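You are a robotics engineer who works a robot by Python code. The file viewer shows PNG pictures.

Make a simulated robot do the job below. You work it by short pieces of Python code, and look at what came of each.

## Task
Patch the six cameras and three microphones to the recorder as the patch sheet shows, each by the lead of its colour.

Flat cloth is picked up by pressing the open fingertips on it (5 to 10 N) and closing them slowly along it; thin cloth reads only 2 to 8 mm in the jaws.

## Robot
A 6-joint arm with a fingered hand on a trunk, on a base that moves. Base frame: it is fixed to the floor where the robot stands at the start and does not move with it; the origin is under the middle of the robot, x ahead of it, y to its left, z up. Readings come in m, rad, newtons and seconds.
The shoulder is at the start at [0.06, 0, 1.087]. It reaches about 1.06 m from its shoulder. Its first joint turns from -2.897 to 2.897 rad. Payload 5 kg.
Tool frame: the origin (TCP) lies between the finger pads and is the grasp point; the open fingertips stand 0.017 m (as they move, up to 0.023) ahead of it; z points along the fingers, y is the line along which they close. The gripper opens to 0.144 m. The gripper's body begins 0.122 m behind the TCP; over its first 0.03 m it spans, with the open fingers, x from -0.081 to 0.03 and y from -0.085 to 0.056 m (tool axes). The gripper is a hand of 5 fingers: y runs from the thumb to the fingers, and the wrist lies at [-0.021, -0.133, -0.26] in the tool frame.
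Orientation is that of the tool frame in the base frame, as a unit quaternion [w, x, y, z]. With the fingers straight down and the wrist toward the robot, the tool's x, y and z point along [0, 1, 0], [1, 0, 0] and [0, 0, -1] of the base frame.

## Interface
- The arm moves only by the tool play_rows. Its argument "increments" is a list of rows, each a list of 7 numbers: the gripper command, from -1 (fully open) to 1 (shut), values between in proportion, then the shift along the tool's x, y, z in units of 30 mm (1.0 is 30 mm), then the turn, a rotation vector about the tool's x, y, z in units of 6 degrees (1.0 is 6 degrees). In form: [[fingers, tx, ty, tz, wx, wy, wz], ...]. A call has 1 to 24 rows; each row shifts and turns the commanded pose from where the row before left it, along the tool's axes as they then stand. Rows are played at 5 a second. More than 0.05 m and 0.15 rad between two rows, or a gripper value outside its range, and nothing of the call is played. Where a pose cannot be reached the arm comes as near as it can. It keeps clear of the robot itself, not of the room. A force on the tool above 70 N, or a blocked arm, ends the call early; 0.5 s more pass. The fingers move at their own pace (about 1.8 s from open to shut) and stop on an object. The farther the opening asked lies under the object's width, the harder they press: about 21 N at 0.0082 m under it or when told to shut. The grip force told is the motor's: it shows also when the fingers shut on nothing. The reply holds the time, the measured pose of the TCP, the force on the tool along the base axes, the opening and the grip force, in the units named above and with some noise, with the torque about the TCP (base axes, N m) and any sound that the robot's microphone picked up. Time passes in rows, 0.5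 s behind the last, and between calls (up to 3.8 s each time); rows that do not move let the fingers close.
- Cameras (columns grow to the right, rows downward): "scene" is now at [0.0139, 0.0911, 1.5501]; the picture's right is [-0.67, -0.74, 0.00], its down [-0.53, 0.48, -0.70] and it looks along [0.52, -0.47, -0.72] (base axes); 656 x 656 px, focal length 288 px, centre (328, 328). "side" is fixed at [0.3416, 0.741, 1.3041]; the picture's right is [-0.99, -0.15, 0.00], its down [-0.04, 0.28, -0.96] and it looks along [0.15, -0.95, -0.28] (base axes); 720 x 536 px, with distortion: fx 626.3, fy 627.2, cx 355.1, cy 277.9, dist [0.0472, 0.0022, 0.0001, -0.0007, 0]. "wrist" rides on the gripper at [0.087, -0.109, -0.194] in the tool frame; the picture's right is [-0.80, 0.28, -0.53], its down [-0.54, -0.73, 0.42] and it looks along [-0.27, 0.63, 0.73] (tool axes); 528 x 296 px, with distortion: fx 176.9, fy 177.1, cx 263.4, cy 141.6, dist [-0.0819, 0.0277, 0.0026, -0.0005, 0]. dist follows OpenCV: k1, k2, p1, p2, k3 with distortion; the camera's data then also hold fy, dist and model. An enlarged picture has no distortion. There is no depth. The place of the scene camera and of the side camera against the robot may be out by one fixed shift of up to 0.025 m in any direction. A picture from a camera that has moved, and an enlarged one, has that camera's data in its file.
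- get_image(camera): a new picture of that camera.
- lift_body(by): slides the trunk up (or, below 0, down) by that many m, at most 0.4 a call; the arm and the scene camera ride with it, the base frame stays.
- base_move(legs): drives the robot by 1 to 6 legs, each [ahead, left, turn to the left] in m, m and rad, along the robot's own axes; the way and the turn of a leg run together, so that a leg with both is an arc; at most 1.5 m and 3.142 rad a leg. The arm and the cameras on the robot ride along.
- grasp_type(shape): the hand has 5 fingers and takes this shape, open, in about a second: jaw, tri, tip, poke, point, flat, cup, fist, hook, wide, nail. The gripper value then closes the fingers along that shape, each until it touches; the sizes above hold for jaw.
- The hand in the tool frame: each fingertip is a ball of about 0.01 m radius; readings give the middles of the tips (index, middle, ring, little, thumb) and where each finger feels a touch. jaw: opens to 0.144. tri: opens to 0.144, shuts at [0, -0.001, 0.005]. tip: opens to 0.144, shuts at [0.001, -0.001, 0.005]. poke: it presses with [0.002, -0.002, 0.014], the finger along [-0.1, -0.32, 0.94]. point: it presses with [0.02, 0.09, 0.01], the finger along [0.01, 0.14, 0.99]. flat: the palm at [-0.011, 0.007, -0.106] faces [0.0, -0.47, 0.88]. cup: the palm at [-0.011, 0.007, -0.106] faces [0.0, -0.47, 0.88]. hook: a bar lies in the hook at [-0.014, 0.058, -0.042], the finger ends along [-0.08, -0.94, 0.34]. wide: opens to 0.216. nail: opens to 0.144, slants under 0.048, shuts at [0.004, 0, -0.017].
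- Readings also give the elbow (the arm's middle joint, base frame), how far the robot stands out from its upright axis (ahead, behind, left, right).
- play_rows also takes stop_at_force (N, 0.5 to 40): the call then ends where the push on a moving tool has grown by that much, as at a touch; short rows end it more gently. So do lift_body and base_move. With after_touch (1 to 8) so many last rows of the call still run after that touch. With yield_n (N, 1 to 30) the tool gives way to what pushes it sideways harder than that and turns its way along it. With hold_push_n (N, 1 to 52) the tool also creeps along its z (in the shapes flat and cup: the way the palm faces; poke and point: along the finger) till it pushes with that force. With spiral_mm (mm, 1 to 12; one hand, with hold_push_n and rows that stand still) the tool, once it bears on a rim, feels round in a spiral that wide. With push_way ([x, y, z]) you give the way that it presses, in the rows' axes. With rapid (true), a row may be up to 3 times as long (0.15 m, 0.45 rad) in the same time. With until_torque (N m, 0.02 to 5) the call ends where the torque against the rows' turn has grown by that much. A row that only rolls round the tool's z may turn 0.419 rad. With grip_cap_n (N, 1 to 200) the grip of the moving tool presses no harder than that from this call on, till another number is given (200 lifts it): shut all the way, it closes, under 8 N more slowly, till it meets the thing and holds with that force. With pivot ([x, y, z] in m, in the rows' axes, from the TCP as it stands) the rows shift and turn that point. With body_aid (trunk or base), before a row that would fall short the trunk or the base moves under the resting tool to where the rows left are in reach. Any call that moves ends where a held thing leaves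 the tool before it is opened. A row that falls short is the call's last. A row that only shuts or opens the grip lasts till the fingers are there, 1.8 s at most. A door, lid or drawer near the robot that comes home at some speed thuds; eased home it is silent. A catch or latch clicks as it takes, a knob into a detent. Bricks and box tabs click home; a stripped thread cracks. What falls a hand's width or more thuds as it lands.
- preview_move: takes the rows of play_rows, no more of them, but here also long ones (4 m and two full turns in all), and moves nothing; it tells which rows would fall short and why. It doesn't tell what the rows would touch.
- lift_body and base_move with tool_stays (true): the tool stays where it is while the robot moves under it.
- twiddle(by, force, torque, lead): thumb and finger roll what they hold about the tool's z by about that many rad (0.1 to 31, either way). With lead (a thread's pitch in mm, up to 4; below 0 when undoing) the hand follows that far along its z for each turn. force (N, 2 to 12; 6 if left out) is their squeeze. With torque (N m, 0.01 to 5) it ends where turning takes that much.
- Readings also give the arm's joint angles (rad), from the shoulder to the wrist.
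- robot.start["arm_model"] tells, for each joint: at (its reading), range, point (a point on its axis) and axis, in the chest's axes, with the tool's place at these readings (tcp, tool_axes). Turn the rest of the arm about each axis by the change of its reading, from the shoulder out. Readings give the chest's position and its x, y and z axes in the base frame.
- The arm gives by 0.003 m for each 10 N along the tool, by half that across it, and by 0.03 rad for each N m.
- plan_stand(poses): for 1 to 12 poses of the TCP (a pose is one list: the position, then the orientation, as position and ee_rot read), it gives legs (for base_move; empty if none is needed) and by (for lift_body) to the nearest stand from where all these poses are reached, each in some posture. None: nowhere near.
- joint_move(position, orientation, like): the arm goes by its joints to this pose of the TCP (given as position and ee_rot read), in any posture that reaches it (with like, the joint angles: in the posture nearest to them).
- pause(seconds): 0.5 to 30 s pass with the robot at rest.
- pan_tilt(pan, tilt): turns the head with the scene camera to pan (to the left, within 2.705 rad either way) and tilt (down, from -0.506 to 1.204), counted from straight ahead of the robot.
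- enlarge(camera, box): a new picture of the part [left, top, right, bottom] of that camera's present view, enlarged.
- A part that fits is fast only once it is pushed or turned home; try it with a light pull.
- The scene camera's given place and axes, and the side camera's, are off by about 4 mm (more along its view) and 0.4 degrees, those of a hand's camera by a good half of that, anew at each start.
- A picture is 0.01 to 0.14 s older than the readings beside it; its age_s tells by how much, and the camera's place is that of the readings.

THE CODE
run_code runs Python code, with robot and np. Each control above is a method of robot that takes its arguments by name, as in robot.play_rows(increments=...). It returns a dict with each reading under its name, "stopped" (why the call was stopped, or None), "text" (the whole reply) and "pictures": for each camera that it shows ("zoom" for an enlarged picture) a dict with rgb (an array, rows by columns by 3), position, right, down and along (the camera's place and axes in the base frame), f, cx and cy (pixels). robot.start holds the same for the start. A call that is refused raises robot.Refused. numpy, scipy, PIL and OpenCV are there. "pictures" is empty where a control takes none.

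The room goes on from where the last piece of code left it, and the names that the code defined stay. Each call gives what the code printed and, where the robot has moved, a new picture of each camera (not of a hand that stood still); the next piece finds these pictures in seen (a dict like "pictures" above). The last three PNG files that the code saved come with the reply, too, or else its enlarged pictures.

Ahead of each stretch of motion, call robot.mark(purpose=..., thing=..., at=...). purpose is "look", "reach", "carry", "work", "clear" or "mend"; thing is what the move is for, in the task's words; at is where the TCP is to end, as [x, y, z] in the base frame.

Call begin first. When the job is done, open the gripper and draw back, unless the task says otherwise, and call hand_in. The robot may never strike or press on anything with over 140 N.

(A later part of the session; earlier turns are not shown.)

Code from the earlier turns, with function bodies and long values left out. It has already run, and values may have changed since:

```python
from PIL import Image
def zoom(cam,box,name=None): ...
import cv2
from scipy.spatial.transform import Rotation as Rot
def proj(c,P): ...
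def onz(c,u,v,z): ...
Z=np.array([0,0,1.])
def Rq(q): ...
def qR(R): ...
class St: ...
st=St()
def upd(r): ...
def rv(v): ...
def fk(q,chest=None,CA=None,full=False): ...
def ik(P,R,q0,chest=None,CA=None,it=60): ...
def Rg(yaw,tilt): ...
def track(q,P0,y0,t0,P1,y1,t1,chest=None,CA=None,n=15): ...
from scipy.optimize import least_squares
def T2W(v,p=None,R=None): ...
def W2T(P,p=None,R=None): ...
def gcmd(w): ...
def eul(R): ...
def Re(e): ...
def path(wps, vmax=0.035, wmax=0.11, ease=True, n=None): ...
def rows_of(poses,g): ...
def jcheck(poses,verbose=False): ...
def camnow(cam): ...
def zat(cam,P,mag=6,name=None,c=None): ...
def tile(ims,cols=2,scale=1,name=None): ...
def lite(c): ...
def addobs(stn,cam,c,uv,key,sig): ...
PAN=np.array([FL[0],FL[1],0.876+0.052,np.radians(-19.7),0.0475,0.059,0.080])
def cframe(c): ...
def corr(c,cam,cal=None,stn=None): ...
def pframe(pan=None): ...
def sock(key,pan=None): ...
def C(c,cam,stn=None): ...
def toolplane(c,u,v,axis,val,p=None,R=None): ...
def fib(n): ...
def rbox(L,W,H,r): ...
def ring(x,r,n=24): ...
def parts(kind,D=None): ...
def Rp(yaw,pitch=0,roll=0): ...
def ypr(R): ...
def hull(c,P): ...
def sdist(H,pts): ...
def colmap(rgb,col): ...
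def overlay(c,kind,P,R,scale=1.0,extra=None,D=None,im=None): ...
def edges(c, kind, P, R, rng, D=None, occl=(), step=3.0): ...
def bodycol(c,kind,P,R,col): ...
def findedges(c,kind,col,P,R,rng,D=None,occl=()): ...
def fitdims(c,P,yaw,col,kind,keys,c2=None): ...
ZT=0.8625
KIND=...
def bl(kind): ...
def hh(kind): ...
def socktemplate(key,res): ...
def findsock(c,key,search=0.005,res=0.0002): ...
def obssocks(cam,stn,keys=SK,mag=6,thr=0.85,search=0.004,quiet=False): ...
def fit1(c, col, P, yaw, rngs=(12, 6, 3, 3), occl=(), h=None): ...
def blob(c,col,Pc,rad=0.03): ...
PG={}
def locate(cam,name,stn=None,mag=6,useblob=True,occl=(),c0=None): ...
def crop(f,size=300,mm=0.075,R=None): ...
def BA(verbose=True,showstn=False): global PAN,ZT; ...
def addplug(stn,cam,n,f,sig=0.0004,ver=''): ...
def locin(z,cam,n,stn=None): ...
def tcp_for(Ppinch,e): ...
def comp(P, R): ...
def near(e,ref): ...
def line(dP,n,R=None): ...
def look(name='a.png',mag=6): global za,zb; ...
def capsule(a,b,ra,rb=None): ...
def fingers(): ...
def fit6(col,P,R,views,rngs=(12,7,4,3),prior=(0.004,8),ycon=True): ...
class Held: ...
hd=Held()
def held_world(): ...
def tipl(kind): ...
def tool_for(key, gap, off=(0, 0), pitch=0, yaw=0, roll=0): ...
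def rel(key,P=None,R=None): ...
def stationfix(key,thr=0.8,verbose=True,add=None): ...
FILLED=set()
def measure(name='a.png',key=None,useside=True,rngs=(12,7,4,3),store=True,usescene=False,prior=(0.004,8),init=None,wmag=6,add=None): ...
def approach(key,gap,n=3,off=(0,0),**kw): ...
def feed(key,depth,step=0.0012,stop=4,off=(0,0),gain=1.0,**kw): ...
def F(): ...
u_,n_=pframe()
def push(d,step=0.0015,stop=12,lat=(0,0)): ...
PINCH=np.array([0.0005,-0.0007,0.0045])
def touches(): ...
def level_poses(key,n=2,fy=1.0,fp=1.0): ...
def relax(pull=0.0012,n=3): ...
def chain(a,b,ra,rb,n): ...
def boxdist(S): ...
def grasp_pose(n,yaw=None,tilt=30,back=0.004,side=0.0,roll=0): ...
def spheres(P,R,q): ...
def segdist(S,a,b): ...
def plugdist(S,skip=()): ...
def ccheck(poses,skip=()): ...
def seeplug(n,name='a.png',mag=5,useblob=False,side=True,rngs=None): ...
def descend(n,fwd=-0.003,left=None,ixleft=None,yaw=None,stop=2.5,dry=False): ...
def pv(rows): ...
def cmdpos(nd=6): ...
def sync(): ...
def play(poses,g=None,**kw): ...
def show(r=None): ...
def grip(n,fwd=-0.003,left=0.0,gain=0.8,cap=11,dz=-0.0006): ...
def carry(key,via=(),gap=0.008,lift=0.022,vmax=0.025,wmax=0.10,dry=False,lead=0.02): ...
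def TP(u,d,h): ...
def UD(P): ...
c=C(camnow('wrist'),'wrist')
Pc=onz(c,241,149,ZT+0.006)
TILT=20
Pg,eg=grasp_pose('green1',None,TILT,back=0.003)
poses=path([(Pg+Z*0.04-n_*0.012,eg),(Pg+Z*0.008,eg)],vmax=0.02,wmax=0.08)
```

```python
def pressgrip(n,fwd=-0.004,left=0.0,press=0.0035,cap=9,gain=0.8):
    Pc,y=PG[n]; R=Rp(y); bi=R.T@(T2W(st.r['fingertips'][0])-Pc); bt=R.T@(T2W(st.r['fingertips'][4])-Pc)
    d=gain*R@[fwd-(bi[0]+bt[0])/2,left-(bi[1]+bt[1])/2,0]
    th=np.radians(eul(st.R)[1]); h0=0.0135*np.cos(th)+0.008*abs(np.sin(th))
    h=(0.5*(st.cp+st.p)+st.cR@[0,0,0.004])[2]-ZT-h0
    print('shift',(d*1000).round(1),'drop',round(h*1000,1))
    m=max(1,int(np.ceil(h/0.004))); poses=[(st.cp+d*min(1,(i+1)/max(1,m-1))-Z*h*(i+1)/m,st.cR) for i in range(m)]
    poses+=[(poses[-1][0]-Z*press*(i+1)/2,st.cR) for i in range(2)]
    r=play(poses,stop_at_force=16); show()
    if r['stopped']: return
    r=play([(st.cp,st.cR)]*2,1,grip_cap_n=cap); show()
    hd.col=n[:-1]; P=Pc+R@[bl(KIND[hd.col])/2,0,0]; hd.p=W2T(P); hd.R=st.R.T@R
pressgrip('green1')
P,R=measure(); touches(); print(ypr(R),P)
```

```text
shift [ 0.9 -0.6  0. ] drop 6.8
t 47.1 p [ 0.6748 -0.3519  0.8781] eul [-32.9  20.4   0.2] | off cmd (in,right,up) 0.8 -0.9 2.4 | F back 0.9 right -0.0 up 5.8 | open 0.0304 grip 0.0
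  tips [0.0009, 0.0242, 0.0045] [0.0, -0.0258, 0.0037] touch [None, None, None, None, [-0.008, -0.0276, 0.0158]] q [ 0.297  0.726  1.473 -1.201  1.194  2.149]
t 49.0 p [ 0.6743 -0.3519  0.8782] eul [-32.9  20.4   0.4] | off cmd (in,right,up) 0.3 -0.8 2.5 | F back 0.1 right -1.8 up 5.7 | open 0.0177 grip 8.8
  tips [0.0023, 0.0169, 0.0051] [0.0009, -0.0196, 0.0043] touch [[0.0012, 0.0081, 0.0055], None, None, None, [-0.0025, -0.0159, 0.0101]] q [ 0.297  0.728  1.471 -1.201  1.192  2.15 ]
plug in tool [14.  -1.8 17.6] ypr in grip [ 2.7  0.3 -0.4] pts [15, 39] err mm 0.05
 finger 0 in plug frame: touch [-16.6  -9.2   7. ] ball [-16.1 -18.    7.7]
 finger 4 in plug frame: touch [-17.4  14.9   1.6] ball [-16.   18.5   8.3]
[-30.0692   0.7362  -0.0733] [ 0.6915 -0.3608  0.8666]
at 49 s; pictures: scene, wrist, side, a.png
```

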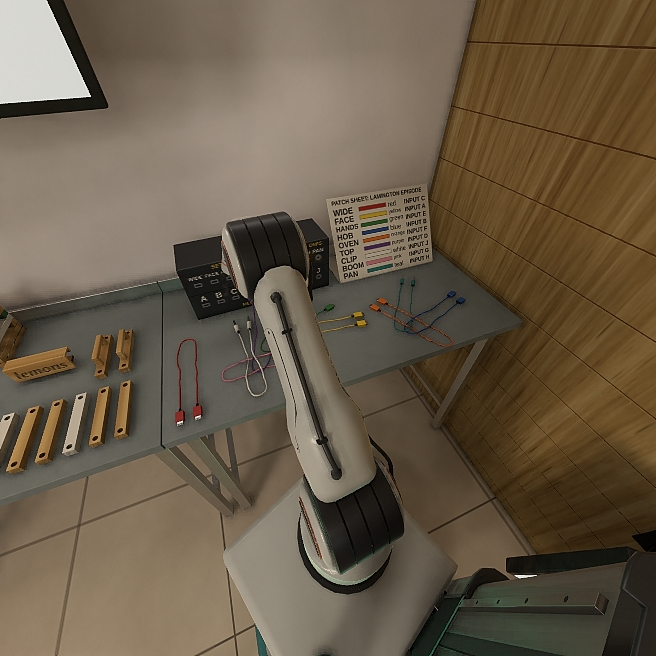

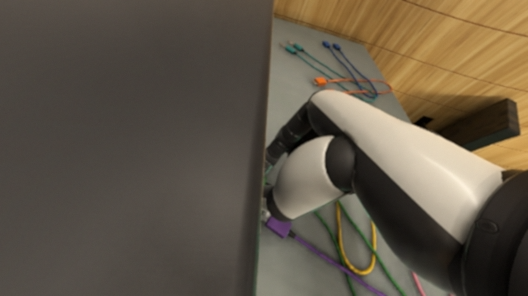

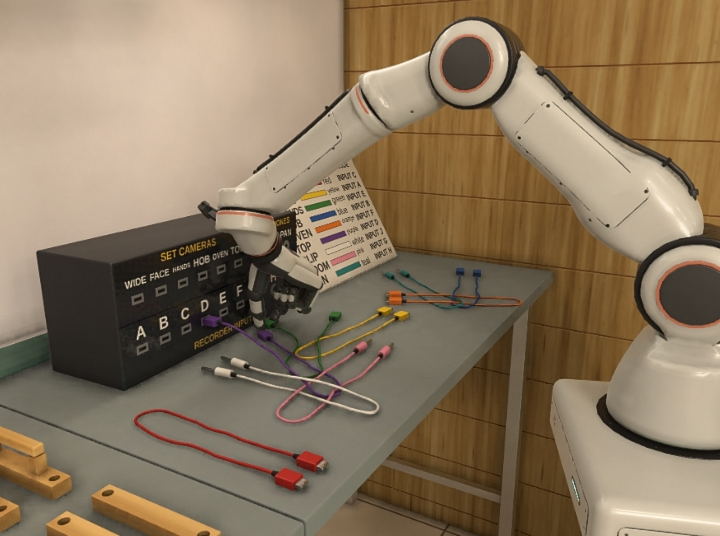

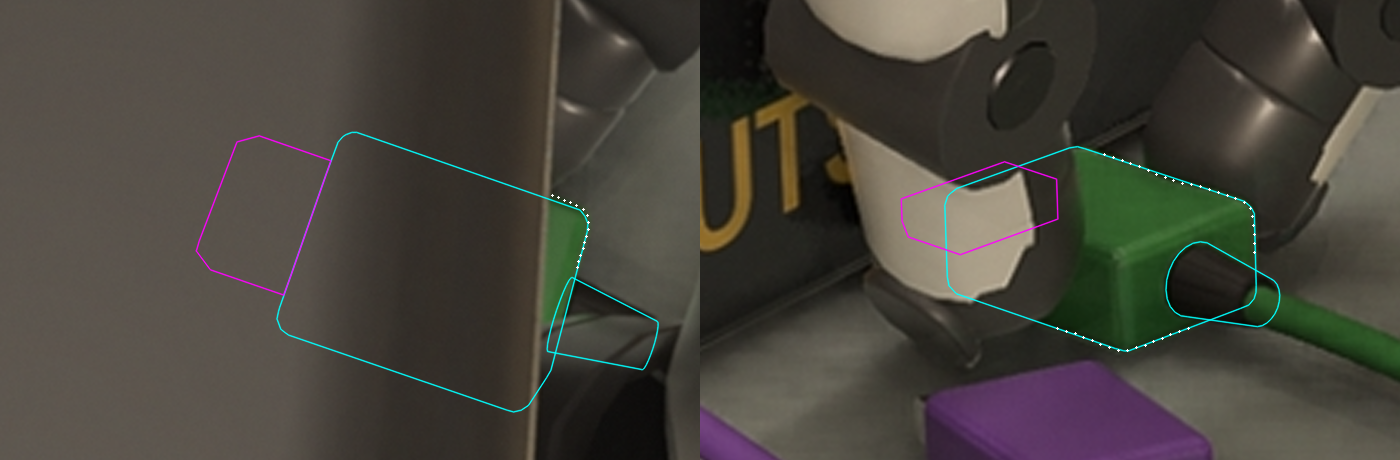

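```python
robot.mark(purpose='carry',thing='green lead to input E',at=list(tool_for('L5',-0.010)[0]))
carry('L5',gap=0.009,lead=0.010,vmax=0.022,wmax=0.08)
P,R=measure(key='L5'); touches()
```

```text
rows 10, box 12 mm (row 0, ball 43), plugs 6 mm (row 9, ball 0), table 3, joint step 0.04, ik err 0.0001, q [ 0.17  0.59  0.    1.56 -1.18  1.18  2.06]
t 51.5 p [ 0.6964 -0.2642  0.9264] eul [-22.2  19.6   0.6] | off cmd (in,right,up) -1.4 1.1 -0.2 | F back -0.1 right 0.1 up -0.3 | open 0.0177 grip 3.9
  tips [0.0012, 0.0172, 0.0044] [0.0009, -0.0196, 0.0043] touch [[0.0014, 0.0094, 0.0065], None, None, None, [-0.0005, -0.0108, 0.0061]] q [ 0.173  0.586  1.566 -1.176  1.185  2.056]
station fix [0. 0. 0. 0. 0. 0.] [] res mm None
plug in tool [12.9 -0.4 16.8] ypr in grip [1.2 0.7 0.2] pts [64, 41] err mm 0.07
tip vs L5: right 2.8 up 0.2 gap 11.8 mm | yaw -1.8 pitch 0.3 roll 0.7
 finger 0 in plug frame: touch [-14.5  -9.5   5.9] ball [-15.5 -17.2   7.9]
 finger 4 in plug frame: touch [-16.   10.8   5.6] ball [-15.1  19.6   7.8]
at 52 s; pictures: scene, wrist, side, a.png
```

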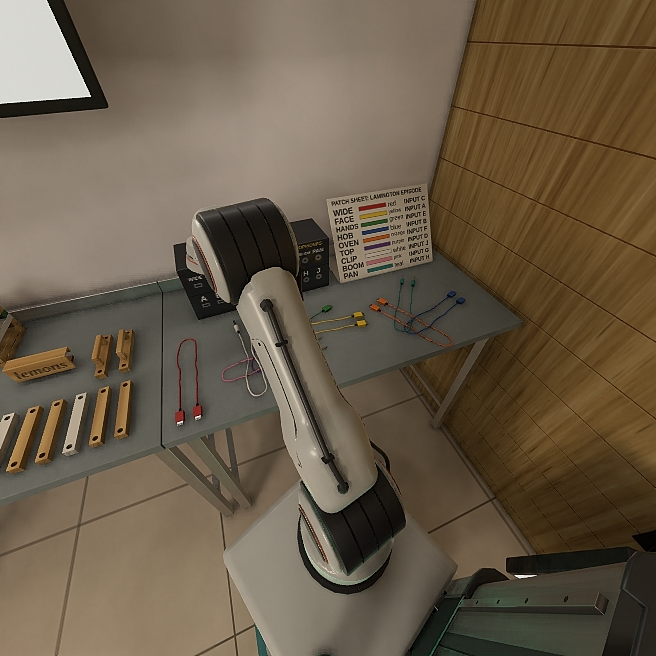

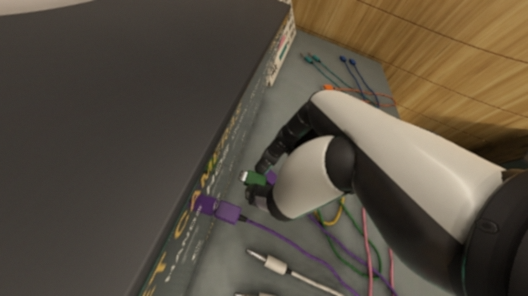

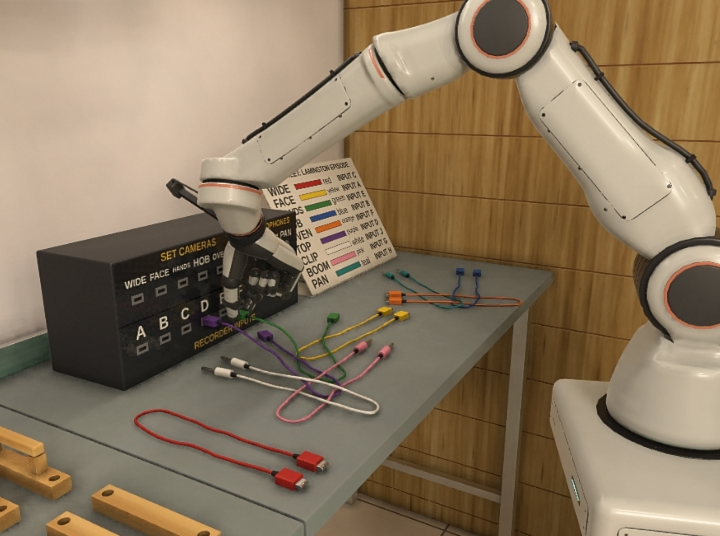

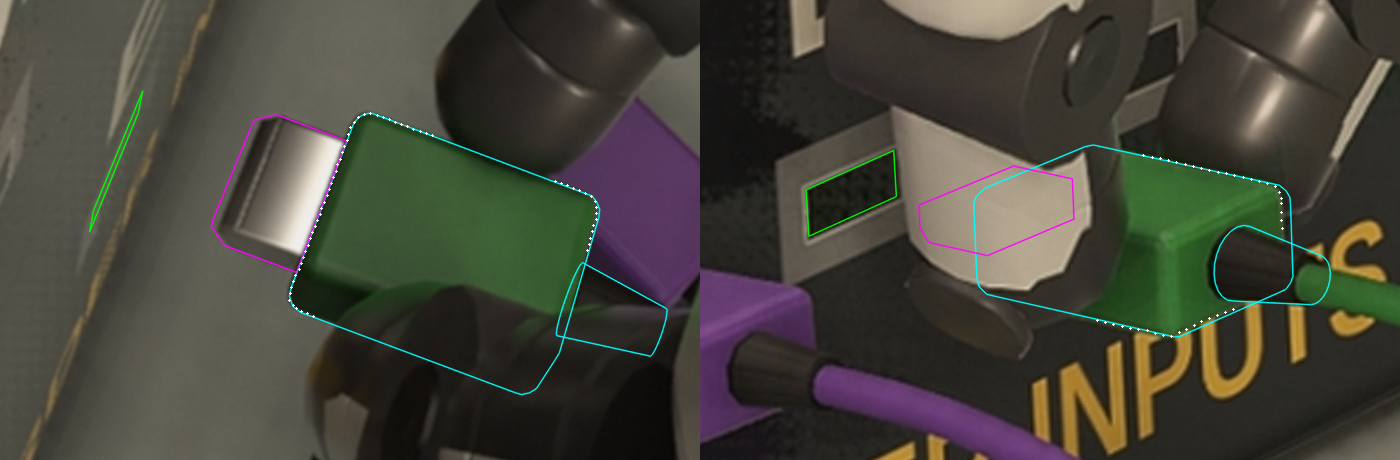

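```python
SEAT={}
def slab(key):
    u,n=pframe(); O=sock(key); return np.array([O+u*a*0.016+Z*b*0.012+n*c for a in(-1,1) for b in(-1,1) for c in(-0.0025,0.02)])
def seatfit(key,col,name=None,cams=('side',),depth0=0.0,occl=()):
    kind=KIND[col]; u,n=pframe(); body=parts(kind)['body']; O=sock(key); y0=np.degrees(PAN[3])
    cs=[C(zat(cam,O-n*0.015,6),cam) for cam in cams]; x=np.array([depth0,0,0,0,0,0.])
    def pose(x): return O-n*x[0]+u*x[1]+Z*x[2],Rp(y0+x[3],x[4],x[5])
    for rng in (10,6,3,3):
        P,R=pose(x); Es=[findedges(c,kind,col,P,R,rng,None,list(occl)) for c in cs]
        def res(x):
            P,R=pose(x); return np.concatenate([sdist(hull(c,P+body@R.T),E)*((P-c['position'])@c['along'])/c['f']/0.00015 for c,E in zip(cs,Es) if len(E)]+[[x[0]/0.005,x[1]/0.0001,x[2]/0.0002,x[3]/2,x[4]/3,x[5]/(1.5 if kind=='hdmi' else 0.1)]])
        s=least_squares(res,x,x_scale=[.001]*3+[2]*3,loss='cauchy',f_scale=max(1.0,rng/3)); x=s.x
    P,R=pose(x); SEAT[key]=(col,P,R)
    print(key,col,'gap to panel %.1f mm, right %.1f up %.1f, yaw %.1f pitch %.1f roll %.1f'%(x[0]*1000,x[1]*1000,x[2]*1000,x[3],x[4],x[5]),[len(E) for E in Es])
    c=cs[0]; im=overlay(c,kind,P,R,1.5,Es[0]); uv=(proj(c,O-n*0.015)+.5)*1.5-.5; im=cv2.getRectSubPix(im,(400,300),(float(round(uv[0]))+.5,float(round(uv[1]))+.5))
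    if name: Image.fromarray(im).save(name)
    return im
def stationfix(key,thr=0.8,verbose=True,add=None):
    c0=camnow('wrist'); k=int(key[1]); obs=[]; refs=[]; cc=C(c0,'wrist'); u,n=pframe(); th,ix,rest=fingers()
    for kk in [r_+str(j) for r_ in 'LU' for j in range(max(1,k-2),min(9,k+2)+1)]:
        uv=proj(cc,sock(kk))
        if (sock(kk)-c0['position'])@c0['along']<0.03 or not(15<uv[0]<513 and 15<uv[1]<281): continue
        if kk in FILLED:
            if kk in SEAT and kk!=key and kk[0]==key[0]: refs.append((zat('wrist',sock(kk)-n*0.015,5,c=cc),)+SEAT[kk]+(kk,))
            continue
        if (sock(kk)-cc['position'])@n<0.015: continue
        z=zat('wrist',sock(kk),5,c=cc); f=findsock(C(z,'wrist'),kk,0.006)
        if f and f[1]>thr: obs.append((z,f[0],kk,f[1]))
    x=np.zeros(6); Es=[]
    for rng in ((10,5,3) if refs else (0,)):
        Es=[findedges(corr(z,'wrist',None,x),KIND[col],col,P,R,rng,None,th+ix+[slab(kk)]) for z,col,P,R,kk in refs]
        def res(x):
            out=[x[:3]/0.0008,x[3:]/0.002]
            for z,uv,kk,s_ in obs:
                c=corr(z,'wrist',None,x); out.append((proj(c,sock(kk))-uv)*((sock(kk)-c['position'])@c['along'])/c['f']/0.00015)
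            for (z,col,P,R,kk),E in zip(refs,Es):
                if len(E)>8:
                    c=corr(z,'wrist',None,x); out.append(sdist(hull(c,P+parts(KIND[col])['body']@R.T),E)*((P-c['position'])@c['along'])/c['f']/0.0008)
            return np.concatenate(out)
        s=least_squares(res,x,x_scale=0.001,loss='cauchy',f_scale=2.0); x=s.x
    good=len(obs)>0 or any(len(E)>15 for E in Es)
    if verbose: print('station fix',(x*1000).round(1),[o[2] for o in obs],[(r_[4],len(E)) for r_,E in zip(refs,Es)])
    st.fixgood=good
    return x
def fit6(col,P,R,views,rngs=(12,7,4,3),prior=(0.004,8),wsig=0.001):
    kind=KIND[col]; body=parts(kind)['body']; P0,R0=P.copy(),R.copy(); x=np.zeros(9); L=bl(kind)
    piv=np.array([-L*0.6,0,0])
    def pose(x):
        R=R0@rv(x[3:6]); return P0+R0@piv+x[:3]-R@piv,R
    for rng in rngs:
        P,R=pose(x); Es=[findedges(c,kind,col,P-(x[6:] if k==0 else 0),R,rng,None,oc) for k,(c,oc) in enumerate(views)]
        ws=[((P-c['position'])@c['along'])/c['f']/0.00015 for c,oc in views]
        def res(x):
            P,R=pose(x); out=[sdist(hull(c,P-(x[6:] if k==0 else 0)+body@R.T),E)*w for k,((c,oc),E,w) in enumerate(zip(views,Es,ws)) if len(E)]
            out.append(x[:3]/prior[0]); out.append(x[3:6]/np.radians(prior[1])); out.append(x[6:]/wsig*1.5)
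            if kind=='jack': out.append([x[3]*100])
            return np.concatenate(out)
        def loss(z,fs=max(1.0,rng/3)):
            rho=np.vstack([fs**2*np.log1p(z/fs**2),1/(1+z/fs**2),-1/fs**2/(1+z/fs**2)**2]); m=9+(kind=='jack'); rho[0,-m:]=z[-m:];rho[1,-m:]=1;rho[2,-m:]=0; return rho
        s=least_squares(res,x,x_scale=[.001]*3+[.03]*3+[.001]*3,loss=loss); x=s.x
    views[0][0]['position']=views[0][0]['position']+x[6:]; st.wshift=x[6:]
    P,R=pose(x); return P,R,Es,np.median(np.abs(s.fun))*0.15
_m=measure
def measure(name='a.png',key=None,useside=True,rngs=(12,7,4,3),store=True,usescene=False,prior=(0.004,8),init=None,wmag=6,occl=()):
    P,R=held_world() if init is None else init; kind=KIND[hd.col]; mid=P+R@[(-0.005 if kind=='hdmi' else 0.0),0,0]
    th,ix,rest=fingers(); st.fixgood=False; fx=stationfix(key) if key else None
    zw_=zat('wrist',mid,wmag); zs_=zat('side',mid,6); cw=corr(zw_,'wrist',None,fx); cs=C(zs_,'side')
    def front(c,Qs): return [Q for Q in Qs if np.linalg.norm(Q.mean(0)-c['position'])<np.linalg.norm(P+R@[-0.015,0,0]-c['position'])-0.004]
    oc=list(occl)+([slab(key)] if key and (sock(key)-P)@pframe()[1]<0.004 else [])
    views=[(cw,th+ix+oc)]
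    if useside: views.append((cs,front(cs,th+ix+rest)+list(occl)))
    if usescene:
        cc=C(zat('scene',mid,6),'scene'); views.append((cc,front(cc,th+ix+rest)))
    P,R,Es,e=fit6(hd.col,P,R,views,rngs,prior,0.0003 if st.fixgood else 0.001)
    if store: hd.p=W2T(P); hd.R=st.R.T@R
    ims=[]
    for k,c in enumerate([cw,cs]+([cc] if usescene else [])):
        ppm=c['f']/((mid-c['position'])@c['along']); sc=(9000 if (not usescene and kind=='hdmi') else 6500)/ppm
        E=Es[k] if (useside or k==0) else (Es[-1] if k==2 else None)
        im=overlay(c,kind,P,R,sc,E); uv=(proj(c,mid)+.5)*sc-.5
        if key:
            u,n=pframe(); O=sock(key)
            Q=np.array([O+u*a*0.0072+Z*b*0.0026 for a,b in((-1,-1),(1,-1),(1,1),(-1,1))]) if kind=='hdmi' else np.array([O+0.0035*(u*np.cos(t)+Z*np.sin(t)) for t in np.arange(16)*np.pi/8])
            cv2.polylines(im,[np.round(((proj(c,Q)+.5)*sc-.5)*16).astype(np.int32)],True,(0,255,0),1,cv2.LINE_AA,4)
        ims.append(cv2.getRectSubPix(im,(640 if not usescene else 520,400),(float(round(uv[0]))+.5,float(round(uv[1]))+.5)))
    Image.fromarray(np.concatenate(ims,1)).save(name)
    print('plug in tool',(W2T(P)*1000).round(1),'ypr in grip',ypr((Re([0,TILT,0])@st.R.T@R)).round(1),'pts',[len(E) for E in Es],'err mm',round(e,2),'wrist shift',(st.wshift*1000).round(1))
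    hd.last=(P,R,cw,cs)
    if key: rel(key,P,R)
    return P,R
seatfit('L4','purple','b.png')
P,R=measure(key='L5'); P,R=measure(key='L5')
```

```text
L4 purple gap to panel 1.1 mm, right 0.0 up 0.2, yaw -4.9 pitch -3.0 roll 0.1 [90]
station fix [ 0.1  0.3  0.1  0.4 -0.2 -0.3] [] [('L4', 82)]
plug in tool [13.4 -1.3 16.6] ypr in grip [ 1.3  0.6 -0.4] pts [61, 39] err mm 0.04 wrist shift [0.5 0.1 0.1]
tip vs L5: right 1.9 up 0.6 gap 11.4 mm | yaw -1.7 pitch 0.2 roll 0.1
station fix [ 0.1  0.3  0.1  0.4 -0.2 -0.3] [] [('L4', 82)]
plug in tool [13.3 -1.4 16.5] ypr in grip [ 1.2  0.6 -0.3] pts [62, 40] err mm 0.04 wrist shift [ 0.5  0.2 -0. ]
tip vs L5: right 1.9 up 0.7 gap 11.5 mm | yaw -1.8 pitch 0.2 roll 0.3
at 52 s; pictures: b.png, a.png
```

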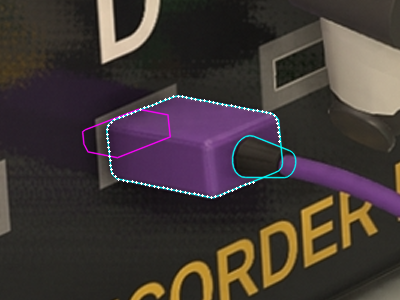

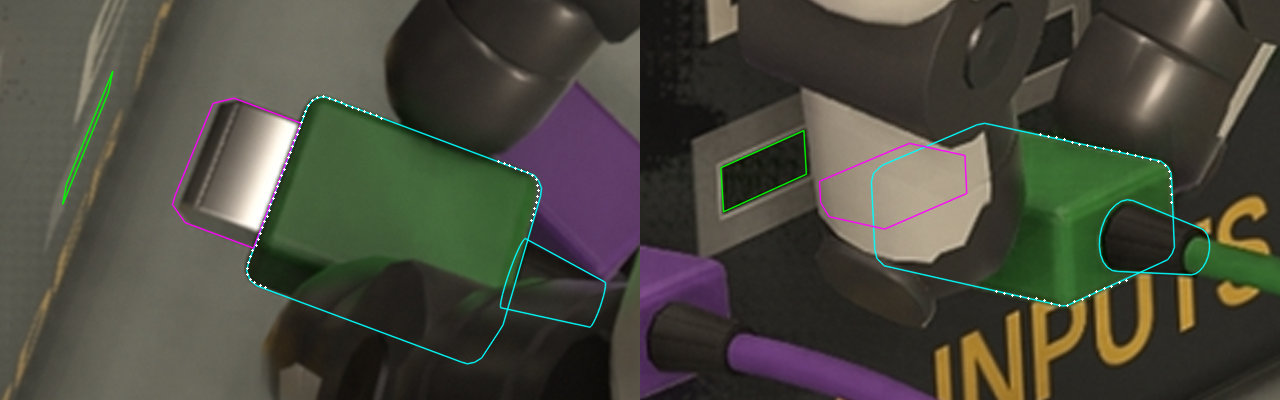

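```python
def approach(key,gap,n=3,off=(0,0),k=0.5,**kw):
    Pt,Rt=tool_for(key,gap,off); Pc_=Pt+k*(st.cp-st.p); Rc=st.cR@st.R.T@Rt; u,nn=pframe()
    d=Pc_-st.cp; da=nn*(d@nn); dl=d-da; w=Rot.from_matrix(st.cR.T@Rc).as_rotvec(); poses=[]
    for i in range(n):
        s=(i+1)/n; sl=min(1,(i+1)/max(n-1,1)); poses.append((st.cp+da*s+dl*sl,st.cR@rv(w*sl)))
    return play(poses,**kw)
robot.mark(purpose='work',thing='start green plug in input E',at=list(tool_for('L5',-0.004)[0]))
approach('L5',0.003,3); show(); rel('L5'); P,R=measure(key='L5')
```

```text
t 52.4 p [ 0.704  -0.2654  0.9268] eul [-20.   19.4   0.3] | off cmd (in,right,up) -1.7 0.2 0.8 | F back 0.4 right -0.5 up -0.1 | open 0.0177 grip 4.0
  tips [0.0012, 0.0172, 0.0044] [0.0009, -0.0196, 0.0043] touch [[0.0011, 0.0089, 0.0066], None, None, None, [-0.0008, -0.0111, 0.0057]] q [ 0.176  0.599  1.546 -1.178  1.168  2.028]
tip vs L5: right -0.5 up 0.9 gap 4.0 mm | yaw 0.3 pitch -0.0 roll -0.0
station fix [-0.2  0.1  0.4  0.1  0.3 -0.4] [] [('L4', 83)]
plug in tool [14.  -1.2 17.4] ypr in grip [ 1.7  1.8 -0.5] pts [42, 39] err mm 0.03 wrist shift [0.4 0.1 0. ]
tip vs L5: right -0.3 up 0.6 gap 3.0 mm | yaw 0.8 pitch 1.2 roll -0.2
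at 52 s; pictures: scene, wrist, side, a.png
```

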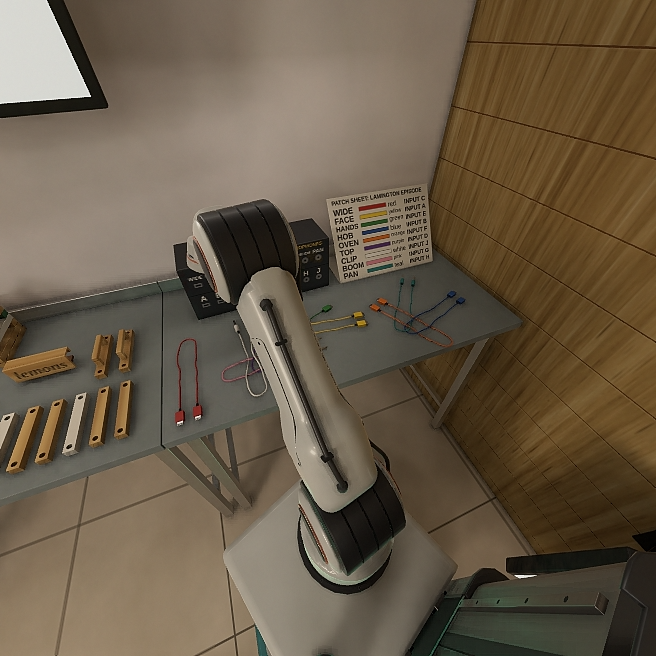

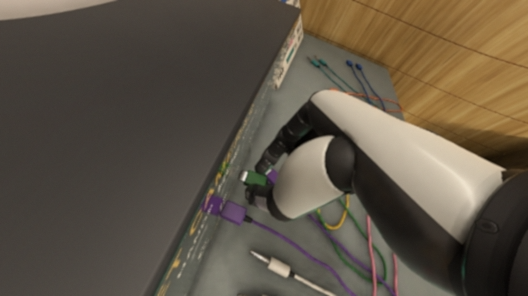

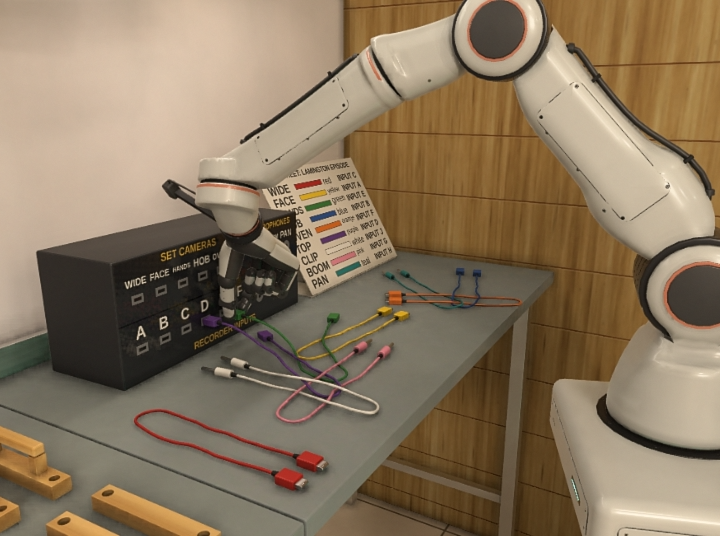

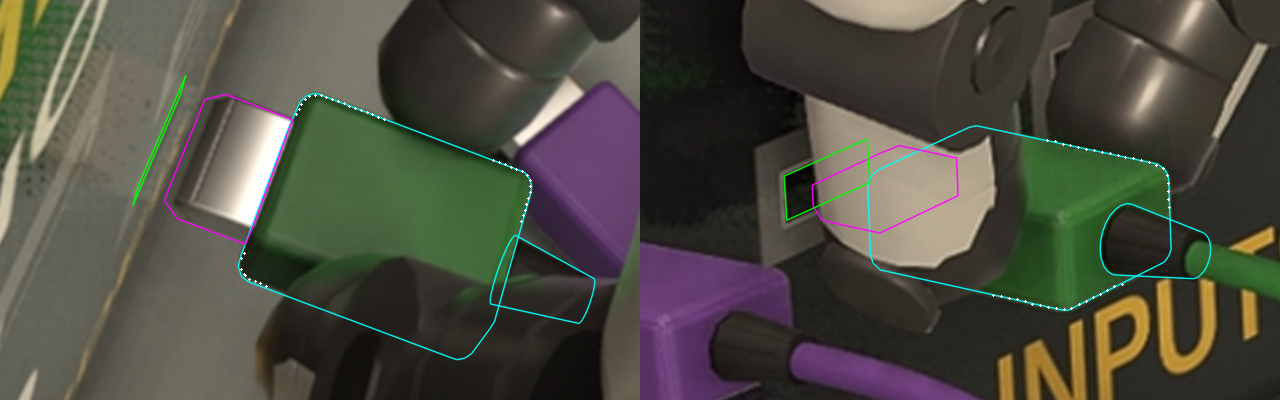

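```python
r=feed('L5',0.006,step=0.0015,stop=4,off=(-0.0003,0.0)); show(); rel('L5'); P,R=measure(key='L5'); touches()
```

```text
STOPPED: stopped in row 8: the force on the tool changed by as much as was asked; the commanded pose now lies on the ro
t 54.5 p [ 0.7116 -0.2668  0.9259] eul [-20.1  19.5   0.3] | off cmd (in,right,up) 0.2 -1.3 0.7 | F back 0.1 right -0.2 up -0.7 | open 0.0161 grip 7.8
  tips [0.0005, 0.0151, 0.0053] [0.0009, -0.0196, 0.0043] touch [[0.0009, 0.008, 0.0059], None, None, None, [-0.0001, -0.0116, 0.0073]] q [ 0.178  0.616  1.518 -1.176  1.173  2.016]
tip vs L5: right -1.4 up -0.3 gap -4.6 mm | yaw 0.7 pitch 1.3 roll -0.2
station fix [ 0.4 -0.4  0.3 -0.6 -0.5 -0.1] [] [('L4', 80)]
plug in tool [12.9  0.4 17.1] ypr in grip [ 0.5  2.  -2.8] pts [30, 43] err mm 0.05 wrist shift [0.3 0.1 0. ]
tip vs L5: right 0.3 up -0.4 gap -3.4 mm | yaw -0.6 pitch 1.5 roll -2.5
 finger 0 in plug frame: touch [-14.9  -7.8   6.6] ball [-15.5 -14.9   6.7]
 finger 4 in plug frame: touch [-15.3  11.9   5.9] ball [-15.2  19.7   9.4]
at 54 s; pictures: scene, wrist, side, a.png
```

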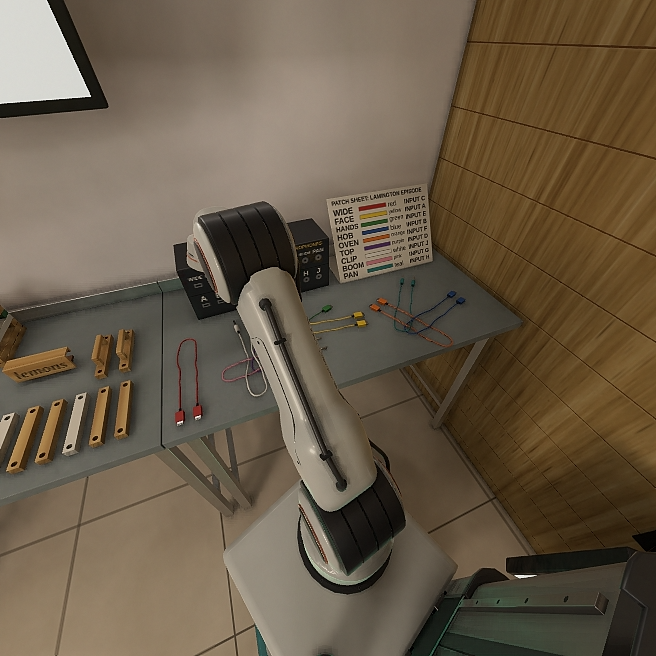

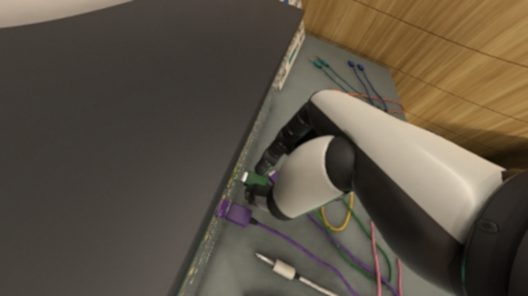

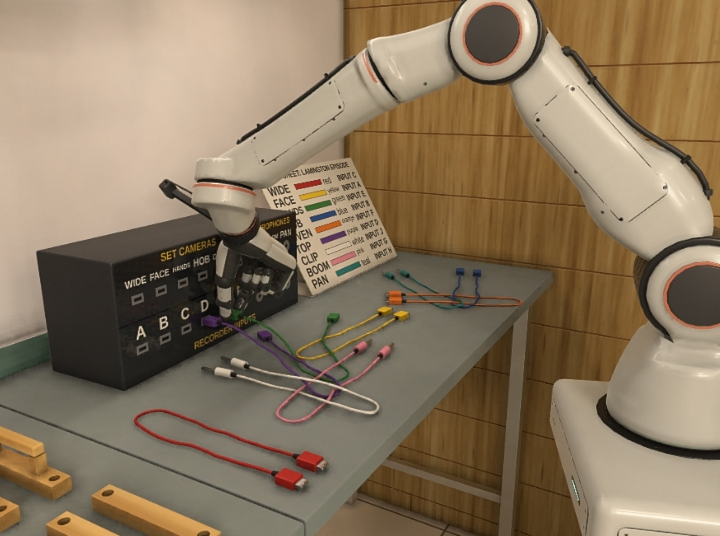

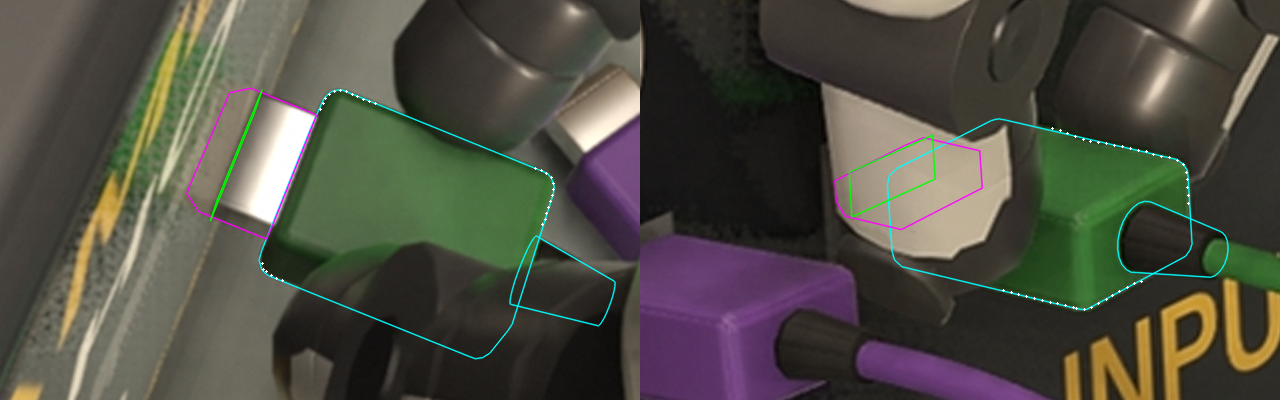

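```python
r=play(line(n_*0.005-u_*0.0003-Z*0.0003,3),stop_at_force=9); show(); rel('L5'); P,R=measure(key='L5'); touches()
```

```text
t 55.6 p [ 0.7127 -0.2679  0.9259] eul [-20.   19.2   0.2] | off cmd (in,right,up) -3.4 -0.3 1.0 | F back 5.9 right 1.0 up 2.2 | open 0.0156 grip 9.2
  tips [0.001, 0.0158, 0.005] [0.0004, -0.02, 0.004] touch [[0.0001, 0.009, 0.0056], None, None, None, [-0.0013, -0.0112, 0.0075]] q [ 0.18   0.627  1.504 -1.173  1.178  2.007]
tip vs L5: right 1.0 up -0.5 gap -4.8 mm | yaw -0.5 pitch 1.2 roll -2.5
station fix [-0.6 -0.1  0.5 -0.2  0.8 -0.4] [] [('L4', 83)]
plug in tool [11.8 -0.1 16.9] ypr in grip [ 3.3  5.6 -2.5] pts [27, 45] err mm 0.04 wrist shift [ 0.2  0.1 -0.1]
tip vs L5: right -0.1 up -0.1 gap -3.6 mm | yaw 2.4 pitch 4.9 roll -2.2
 finger 0 in plug frame: touch [-14.6  -8.6   7.7] ball [-14.3 -15.5   8.3]
 finger 4 in plug frame: touch [-14.3  11.7   6.3] ball [-13.   20.3  10.4]
at 56 s; pictures: scene, wrist, side, a.png
```

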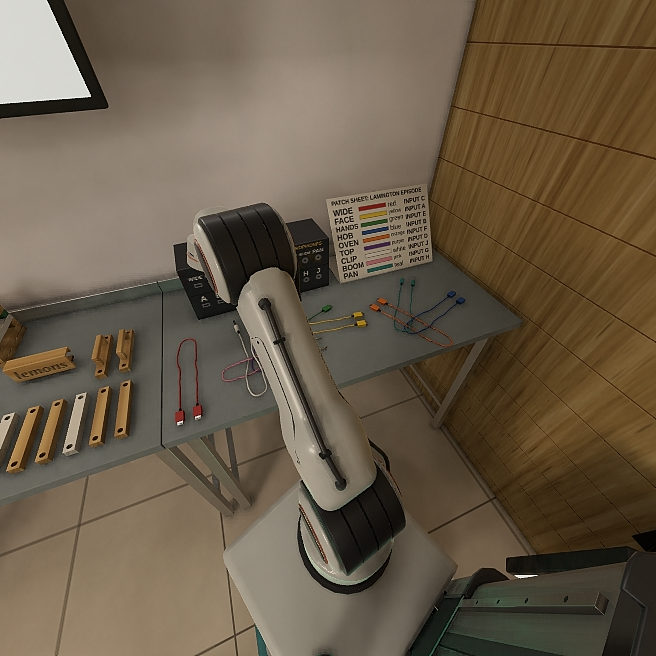

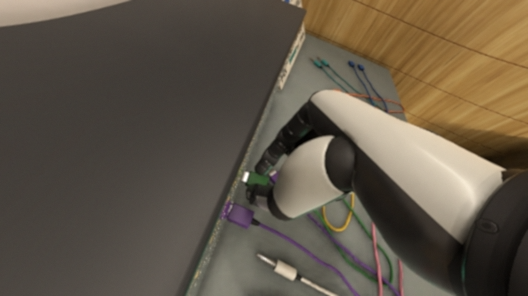

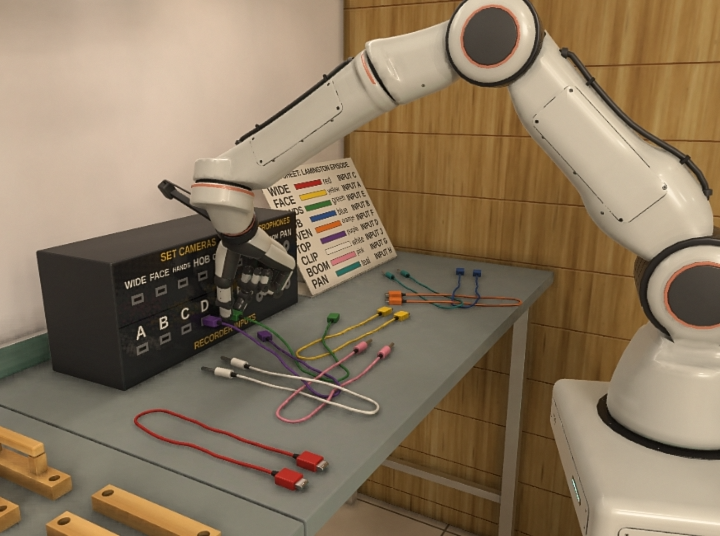

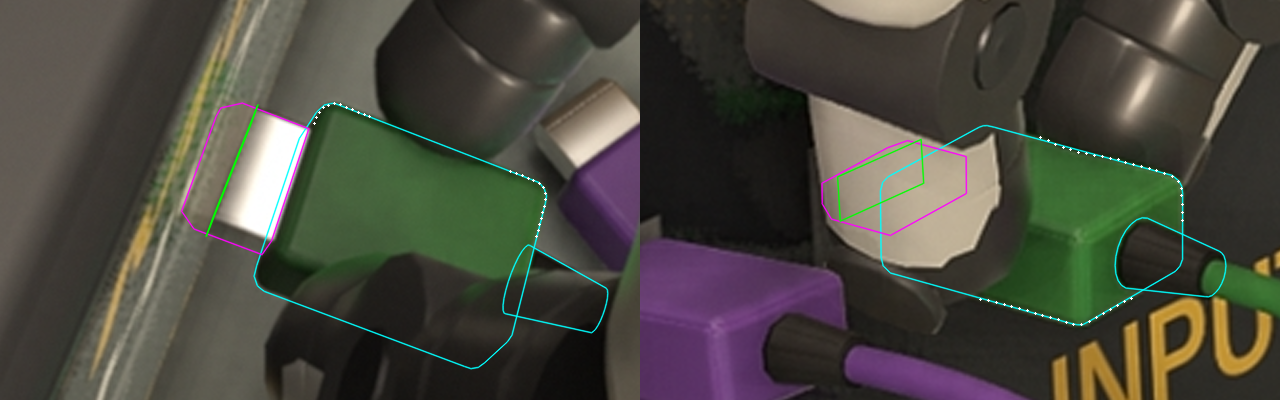

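```python
def regrip_open(key,back=0.019,w=0.0245,droop=0.0015):
    P,R=held_world(); u,n=pframe(); want=P+R@[-back,0,0]-Z*droop+u*0.0005; d=want-(st.cp+st.cR@PINCH)
    print('regrip move',(np.array([n,u,Z])@d*1000).round(1)); hd.world=(P,R)
    poses=[(st.cp,st.cR)]+line(d,2); r=play(poses,gcmd(w)); show()
    return P,R
robot.mark(purpose='reach',thing='green plug, deeper grip at input E',at=list(sock('L5')-n_*0.025))
P,R=regrip_open('L5')
P,R=measure(key='L5',init=(P,R),rngs=(16,10,5,3),prior=(0.003,8)); touches()
```

```text
regrip move [ -7.6   1.8 -10.1]
t 58.1 p [ 0.7075 -0.2669  0.9157] eul [-20.   19.6   0.1] | off cmd (in,right,up) -1.0 -1.3 0.9 | F back 0.4 right 0.1 up 0.9 | open 0.0246 grip 0.1
  tips [0.0018, 0.0224, 0.0061] [0.0005, -0.0231, 0.004] touch None q [ 0.178  0.621  1.543 -1.189  1.152  2.054]
station fix [-0.   0.1  0.1  0.1 -0.  -0.2] [] [('L4', 73)]
plug in tool [19.7 -0.9  9.7] ypr in grip [ 4.4 12.8 -1.4] pts [34, 32] err mm 0.03 wrist shift [ 0.3  0.2 -0.1]
tip vs L5: right -0.1 up 0.6 gap -3.3 mm | yaw 3.4 pitch 12.5 roll -1.3
 finger 0 in plug frame: touch None ball [-19.9 -21.9   1.2]
 finger 4 in plug frame: touch None ball [-18.1  23.5   3.4]
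at 58 s; pictures: scene, wrist, side, a.png
```

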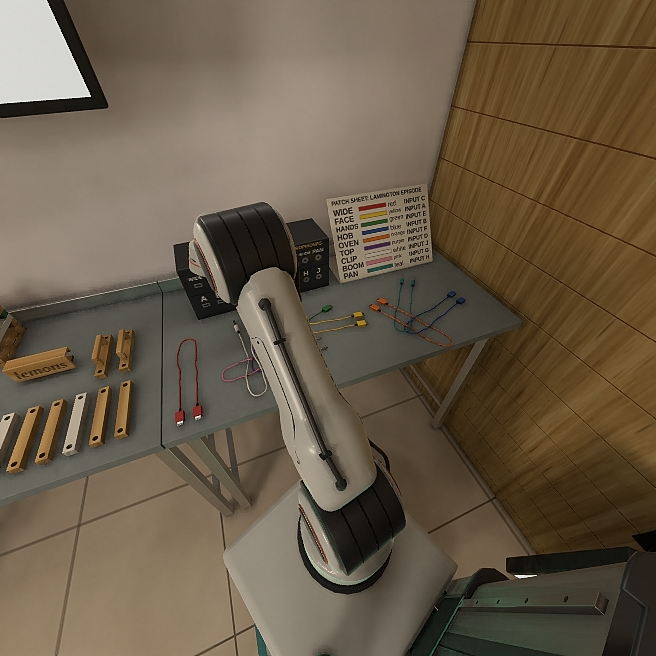

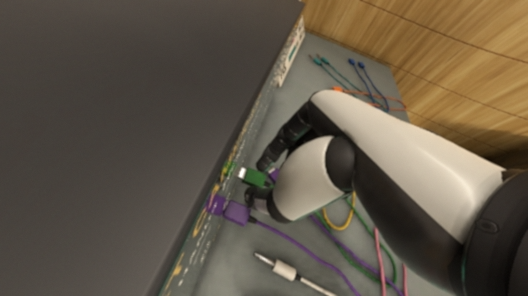

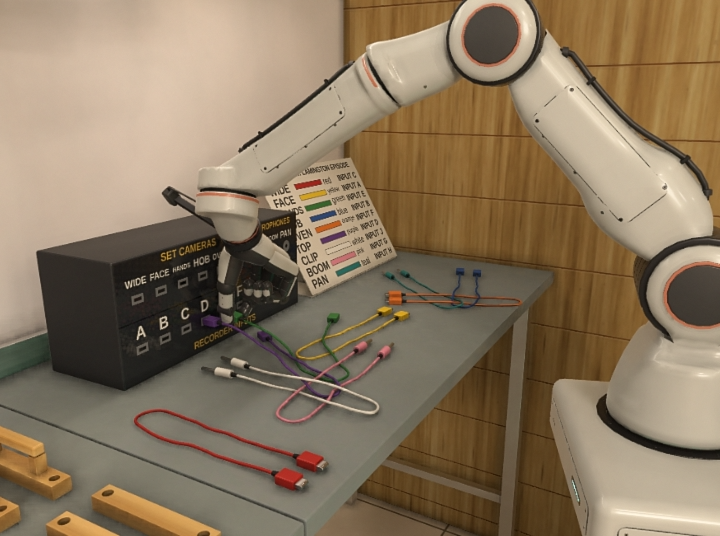

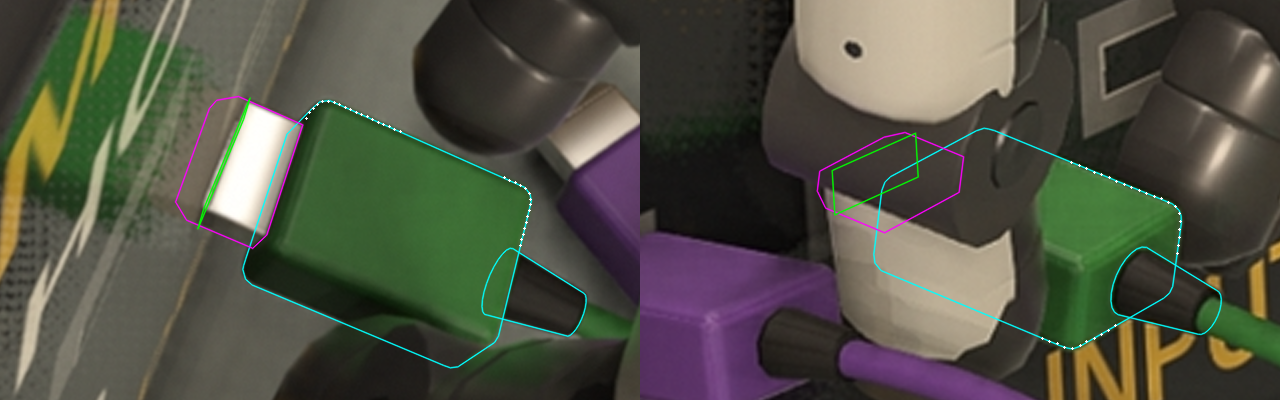

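```python
def deepgrip(key,back=0.019,tilt=None,dyaw=0):
    P,R=held_world(); want=P+R@[-back,0,0]; e=eul(st.cR); tilt=e[1] if tilt is None else tilt
    cur=T2W(PINCH); d=want-cur; pin=st.cp+st.cR@PINCH; poses=[]
    m=2 if abs(tilt-e[1])>6 else 1
    for i in range(m):
        s=(i+1)/m; Q=Re([e[0]+dyaw*s,e[1]+(tilt-e[1])*s,e[2]]); poses.append((pin+d*s-Q@PINCH,Q))
    print('shift',(d*1000).round(1))
    poses+=[poses[-1]]*2
    r=play(poses,[st.g]*m+[1,1],grip_cap_n=200); show()
    hd.p=W2T(P); hd.R=st.R.T@R
    return P,R
deepgrip('L5',tilt=31,dyaw=2)
P,R=measure(key='L5',rngs=(10,5,3),prior=(0.003,6)); touches()
```

```text
shift [ 0.9 -1.5 -2.5]
t 61.1 p [ 0.7078 -0.2714  0.9133] eul [-17.8  30.9   0. ] | off cmd (in,right,up) 0.2 1.6 1.5 | F back 0.7 right -0.7 up -0.1 | open 0.0155 grip 21.2
  tips [0.001, 0.0164, 0.0054] [0.0007, -0.0191, 0.004] touch [[0.0001, 0.009, 0.0052], None, None, None, [0.0008, -0.011, 0.0034]] q [ 0.176  0.55   1.747 -1.393  0.929  2.475]
station fix [-0.4 -1.  -0.6  1.5 -0.1  1.7] ['L3', 'L6', 'L7', 'U3', 'U4', 'U7'] [('L4', 81)]
plug in tool [15.7 -3.8 10.7] ypr in grip [ 8.7 11.7 -0.1] pts [29, 25] err mm 0.05 wrist shift [0.  0.  0.1]
tip vs L5: right -0.7 up 1.3 gap -1.5 mm | yaw 10.4 pitch 22.4 roll -1.8
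 finger 0 in plug frame: touch [-18.  -10.2   3.5] ball [-18.2 -17.6   3.6]
 finger 4 in plug frame: touch [-14.6   9.6   4.8] ball [-13.4  17.6   3.9]
at 61 s; pictures: scene, wrist, side, a.png
```

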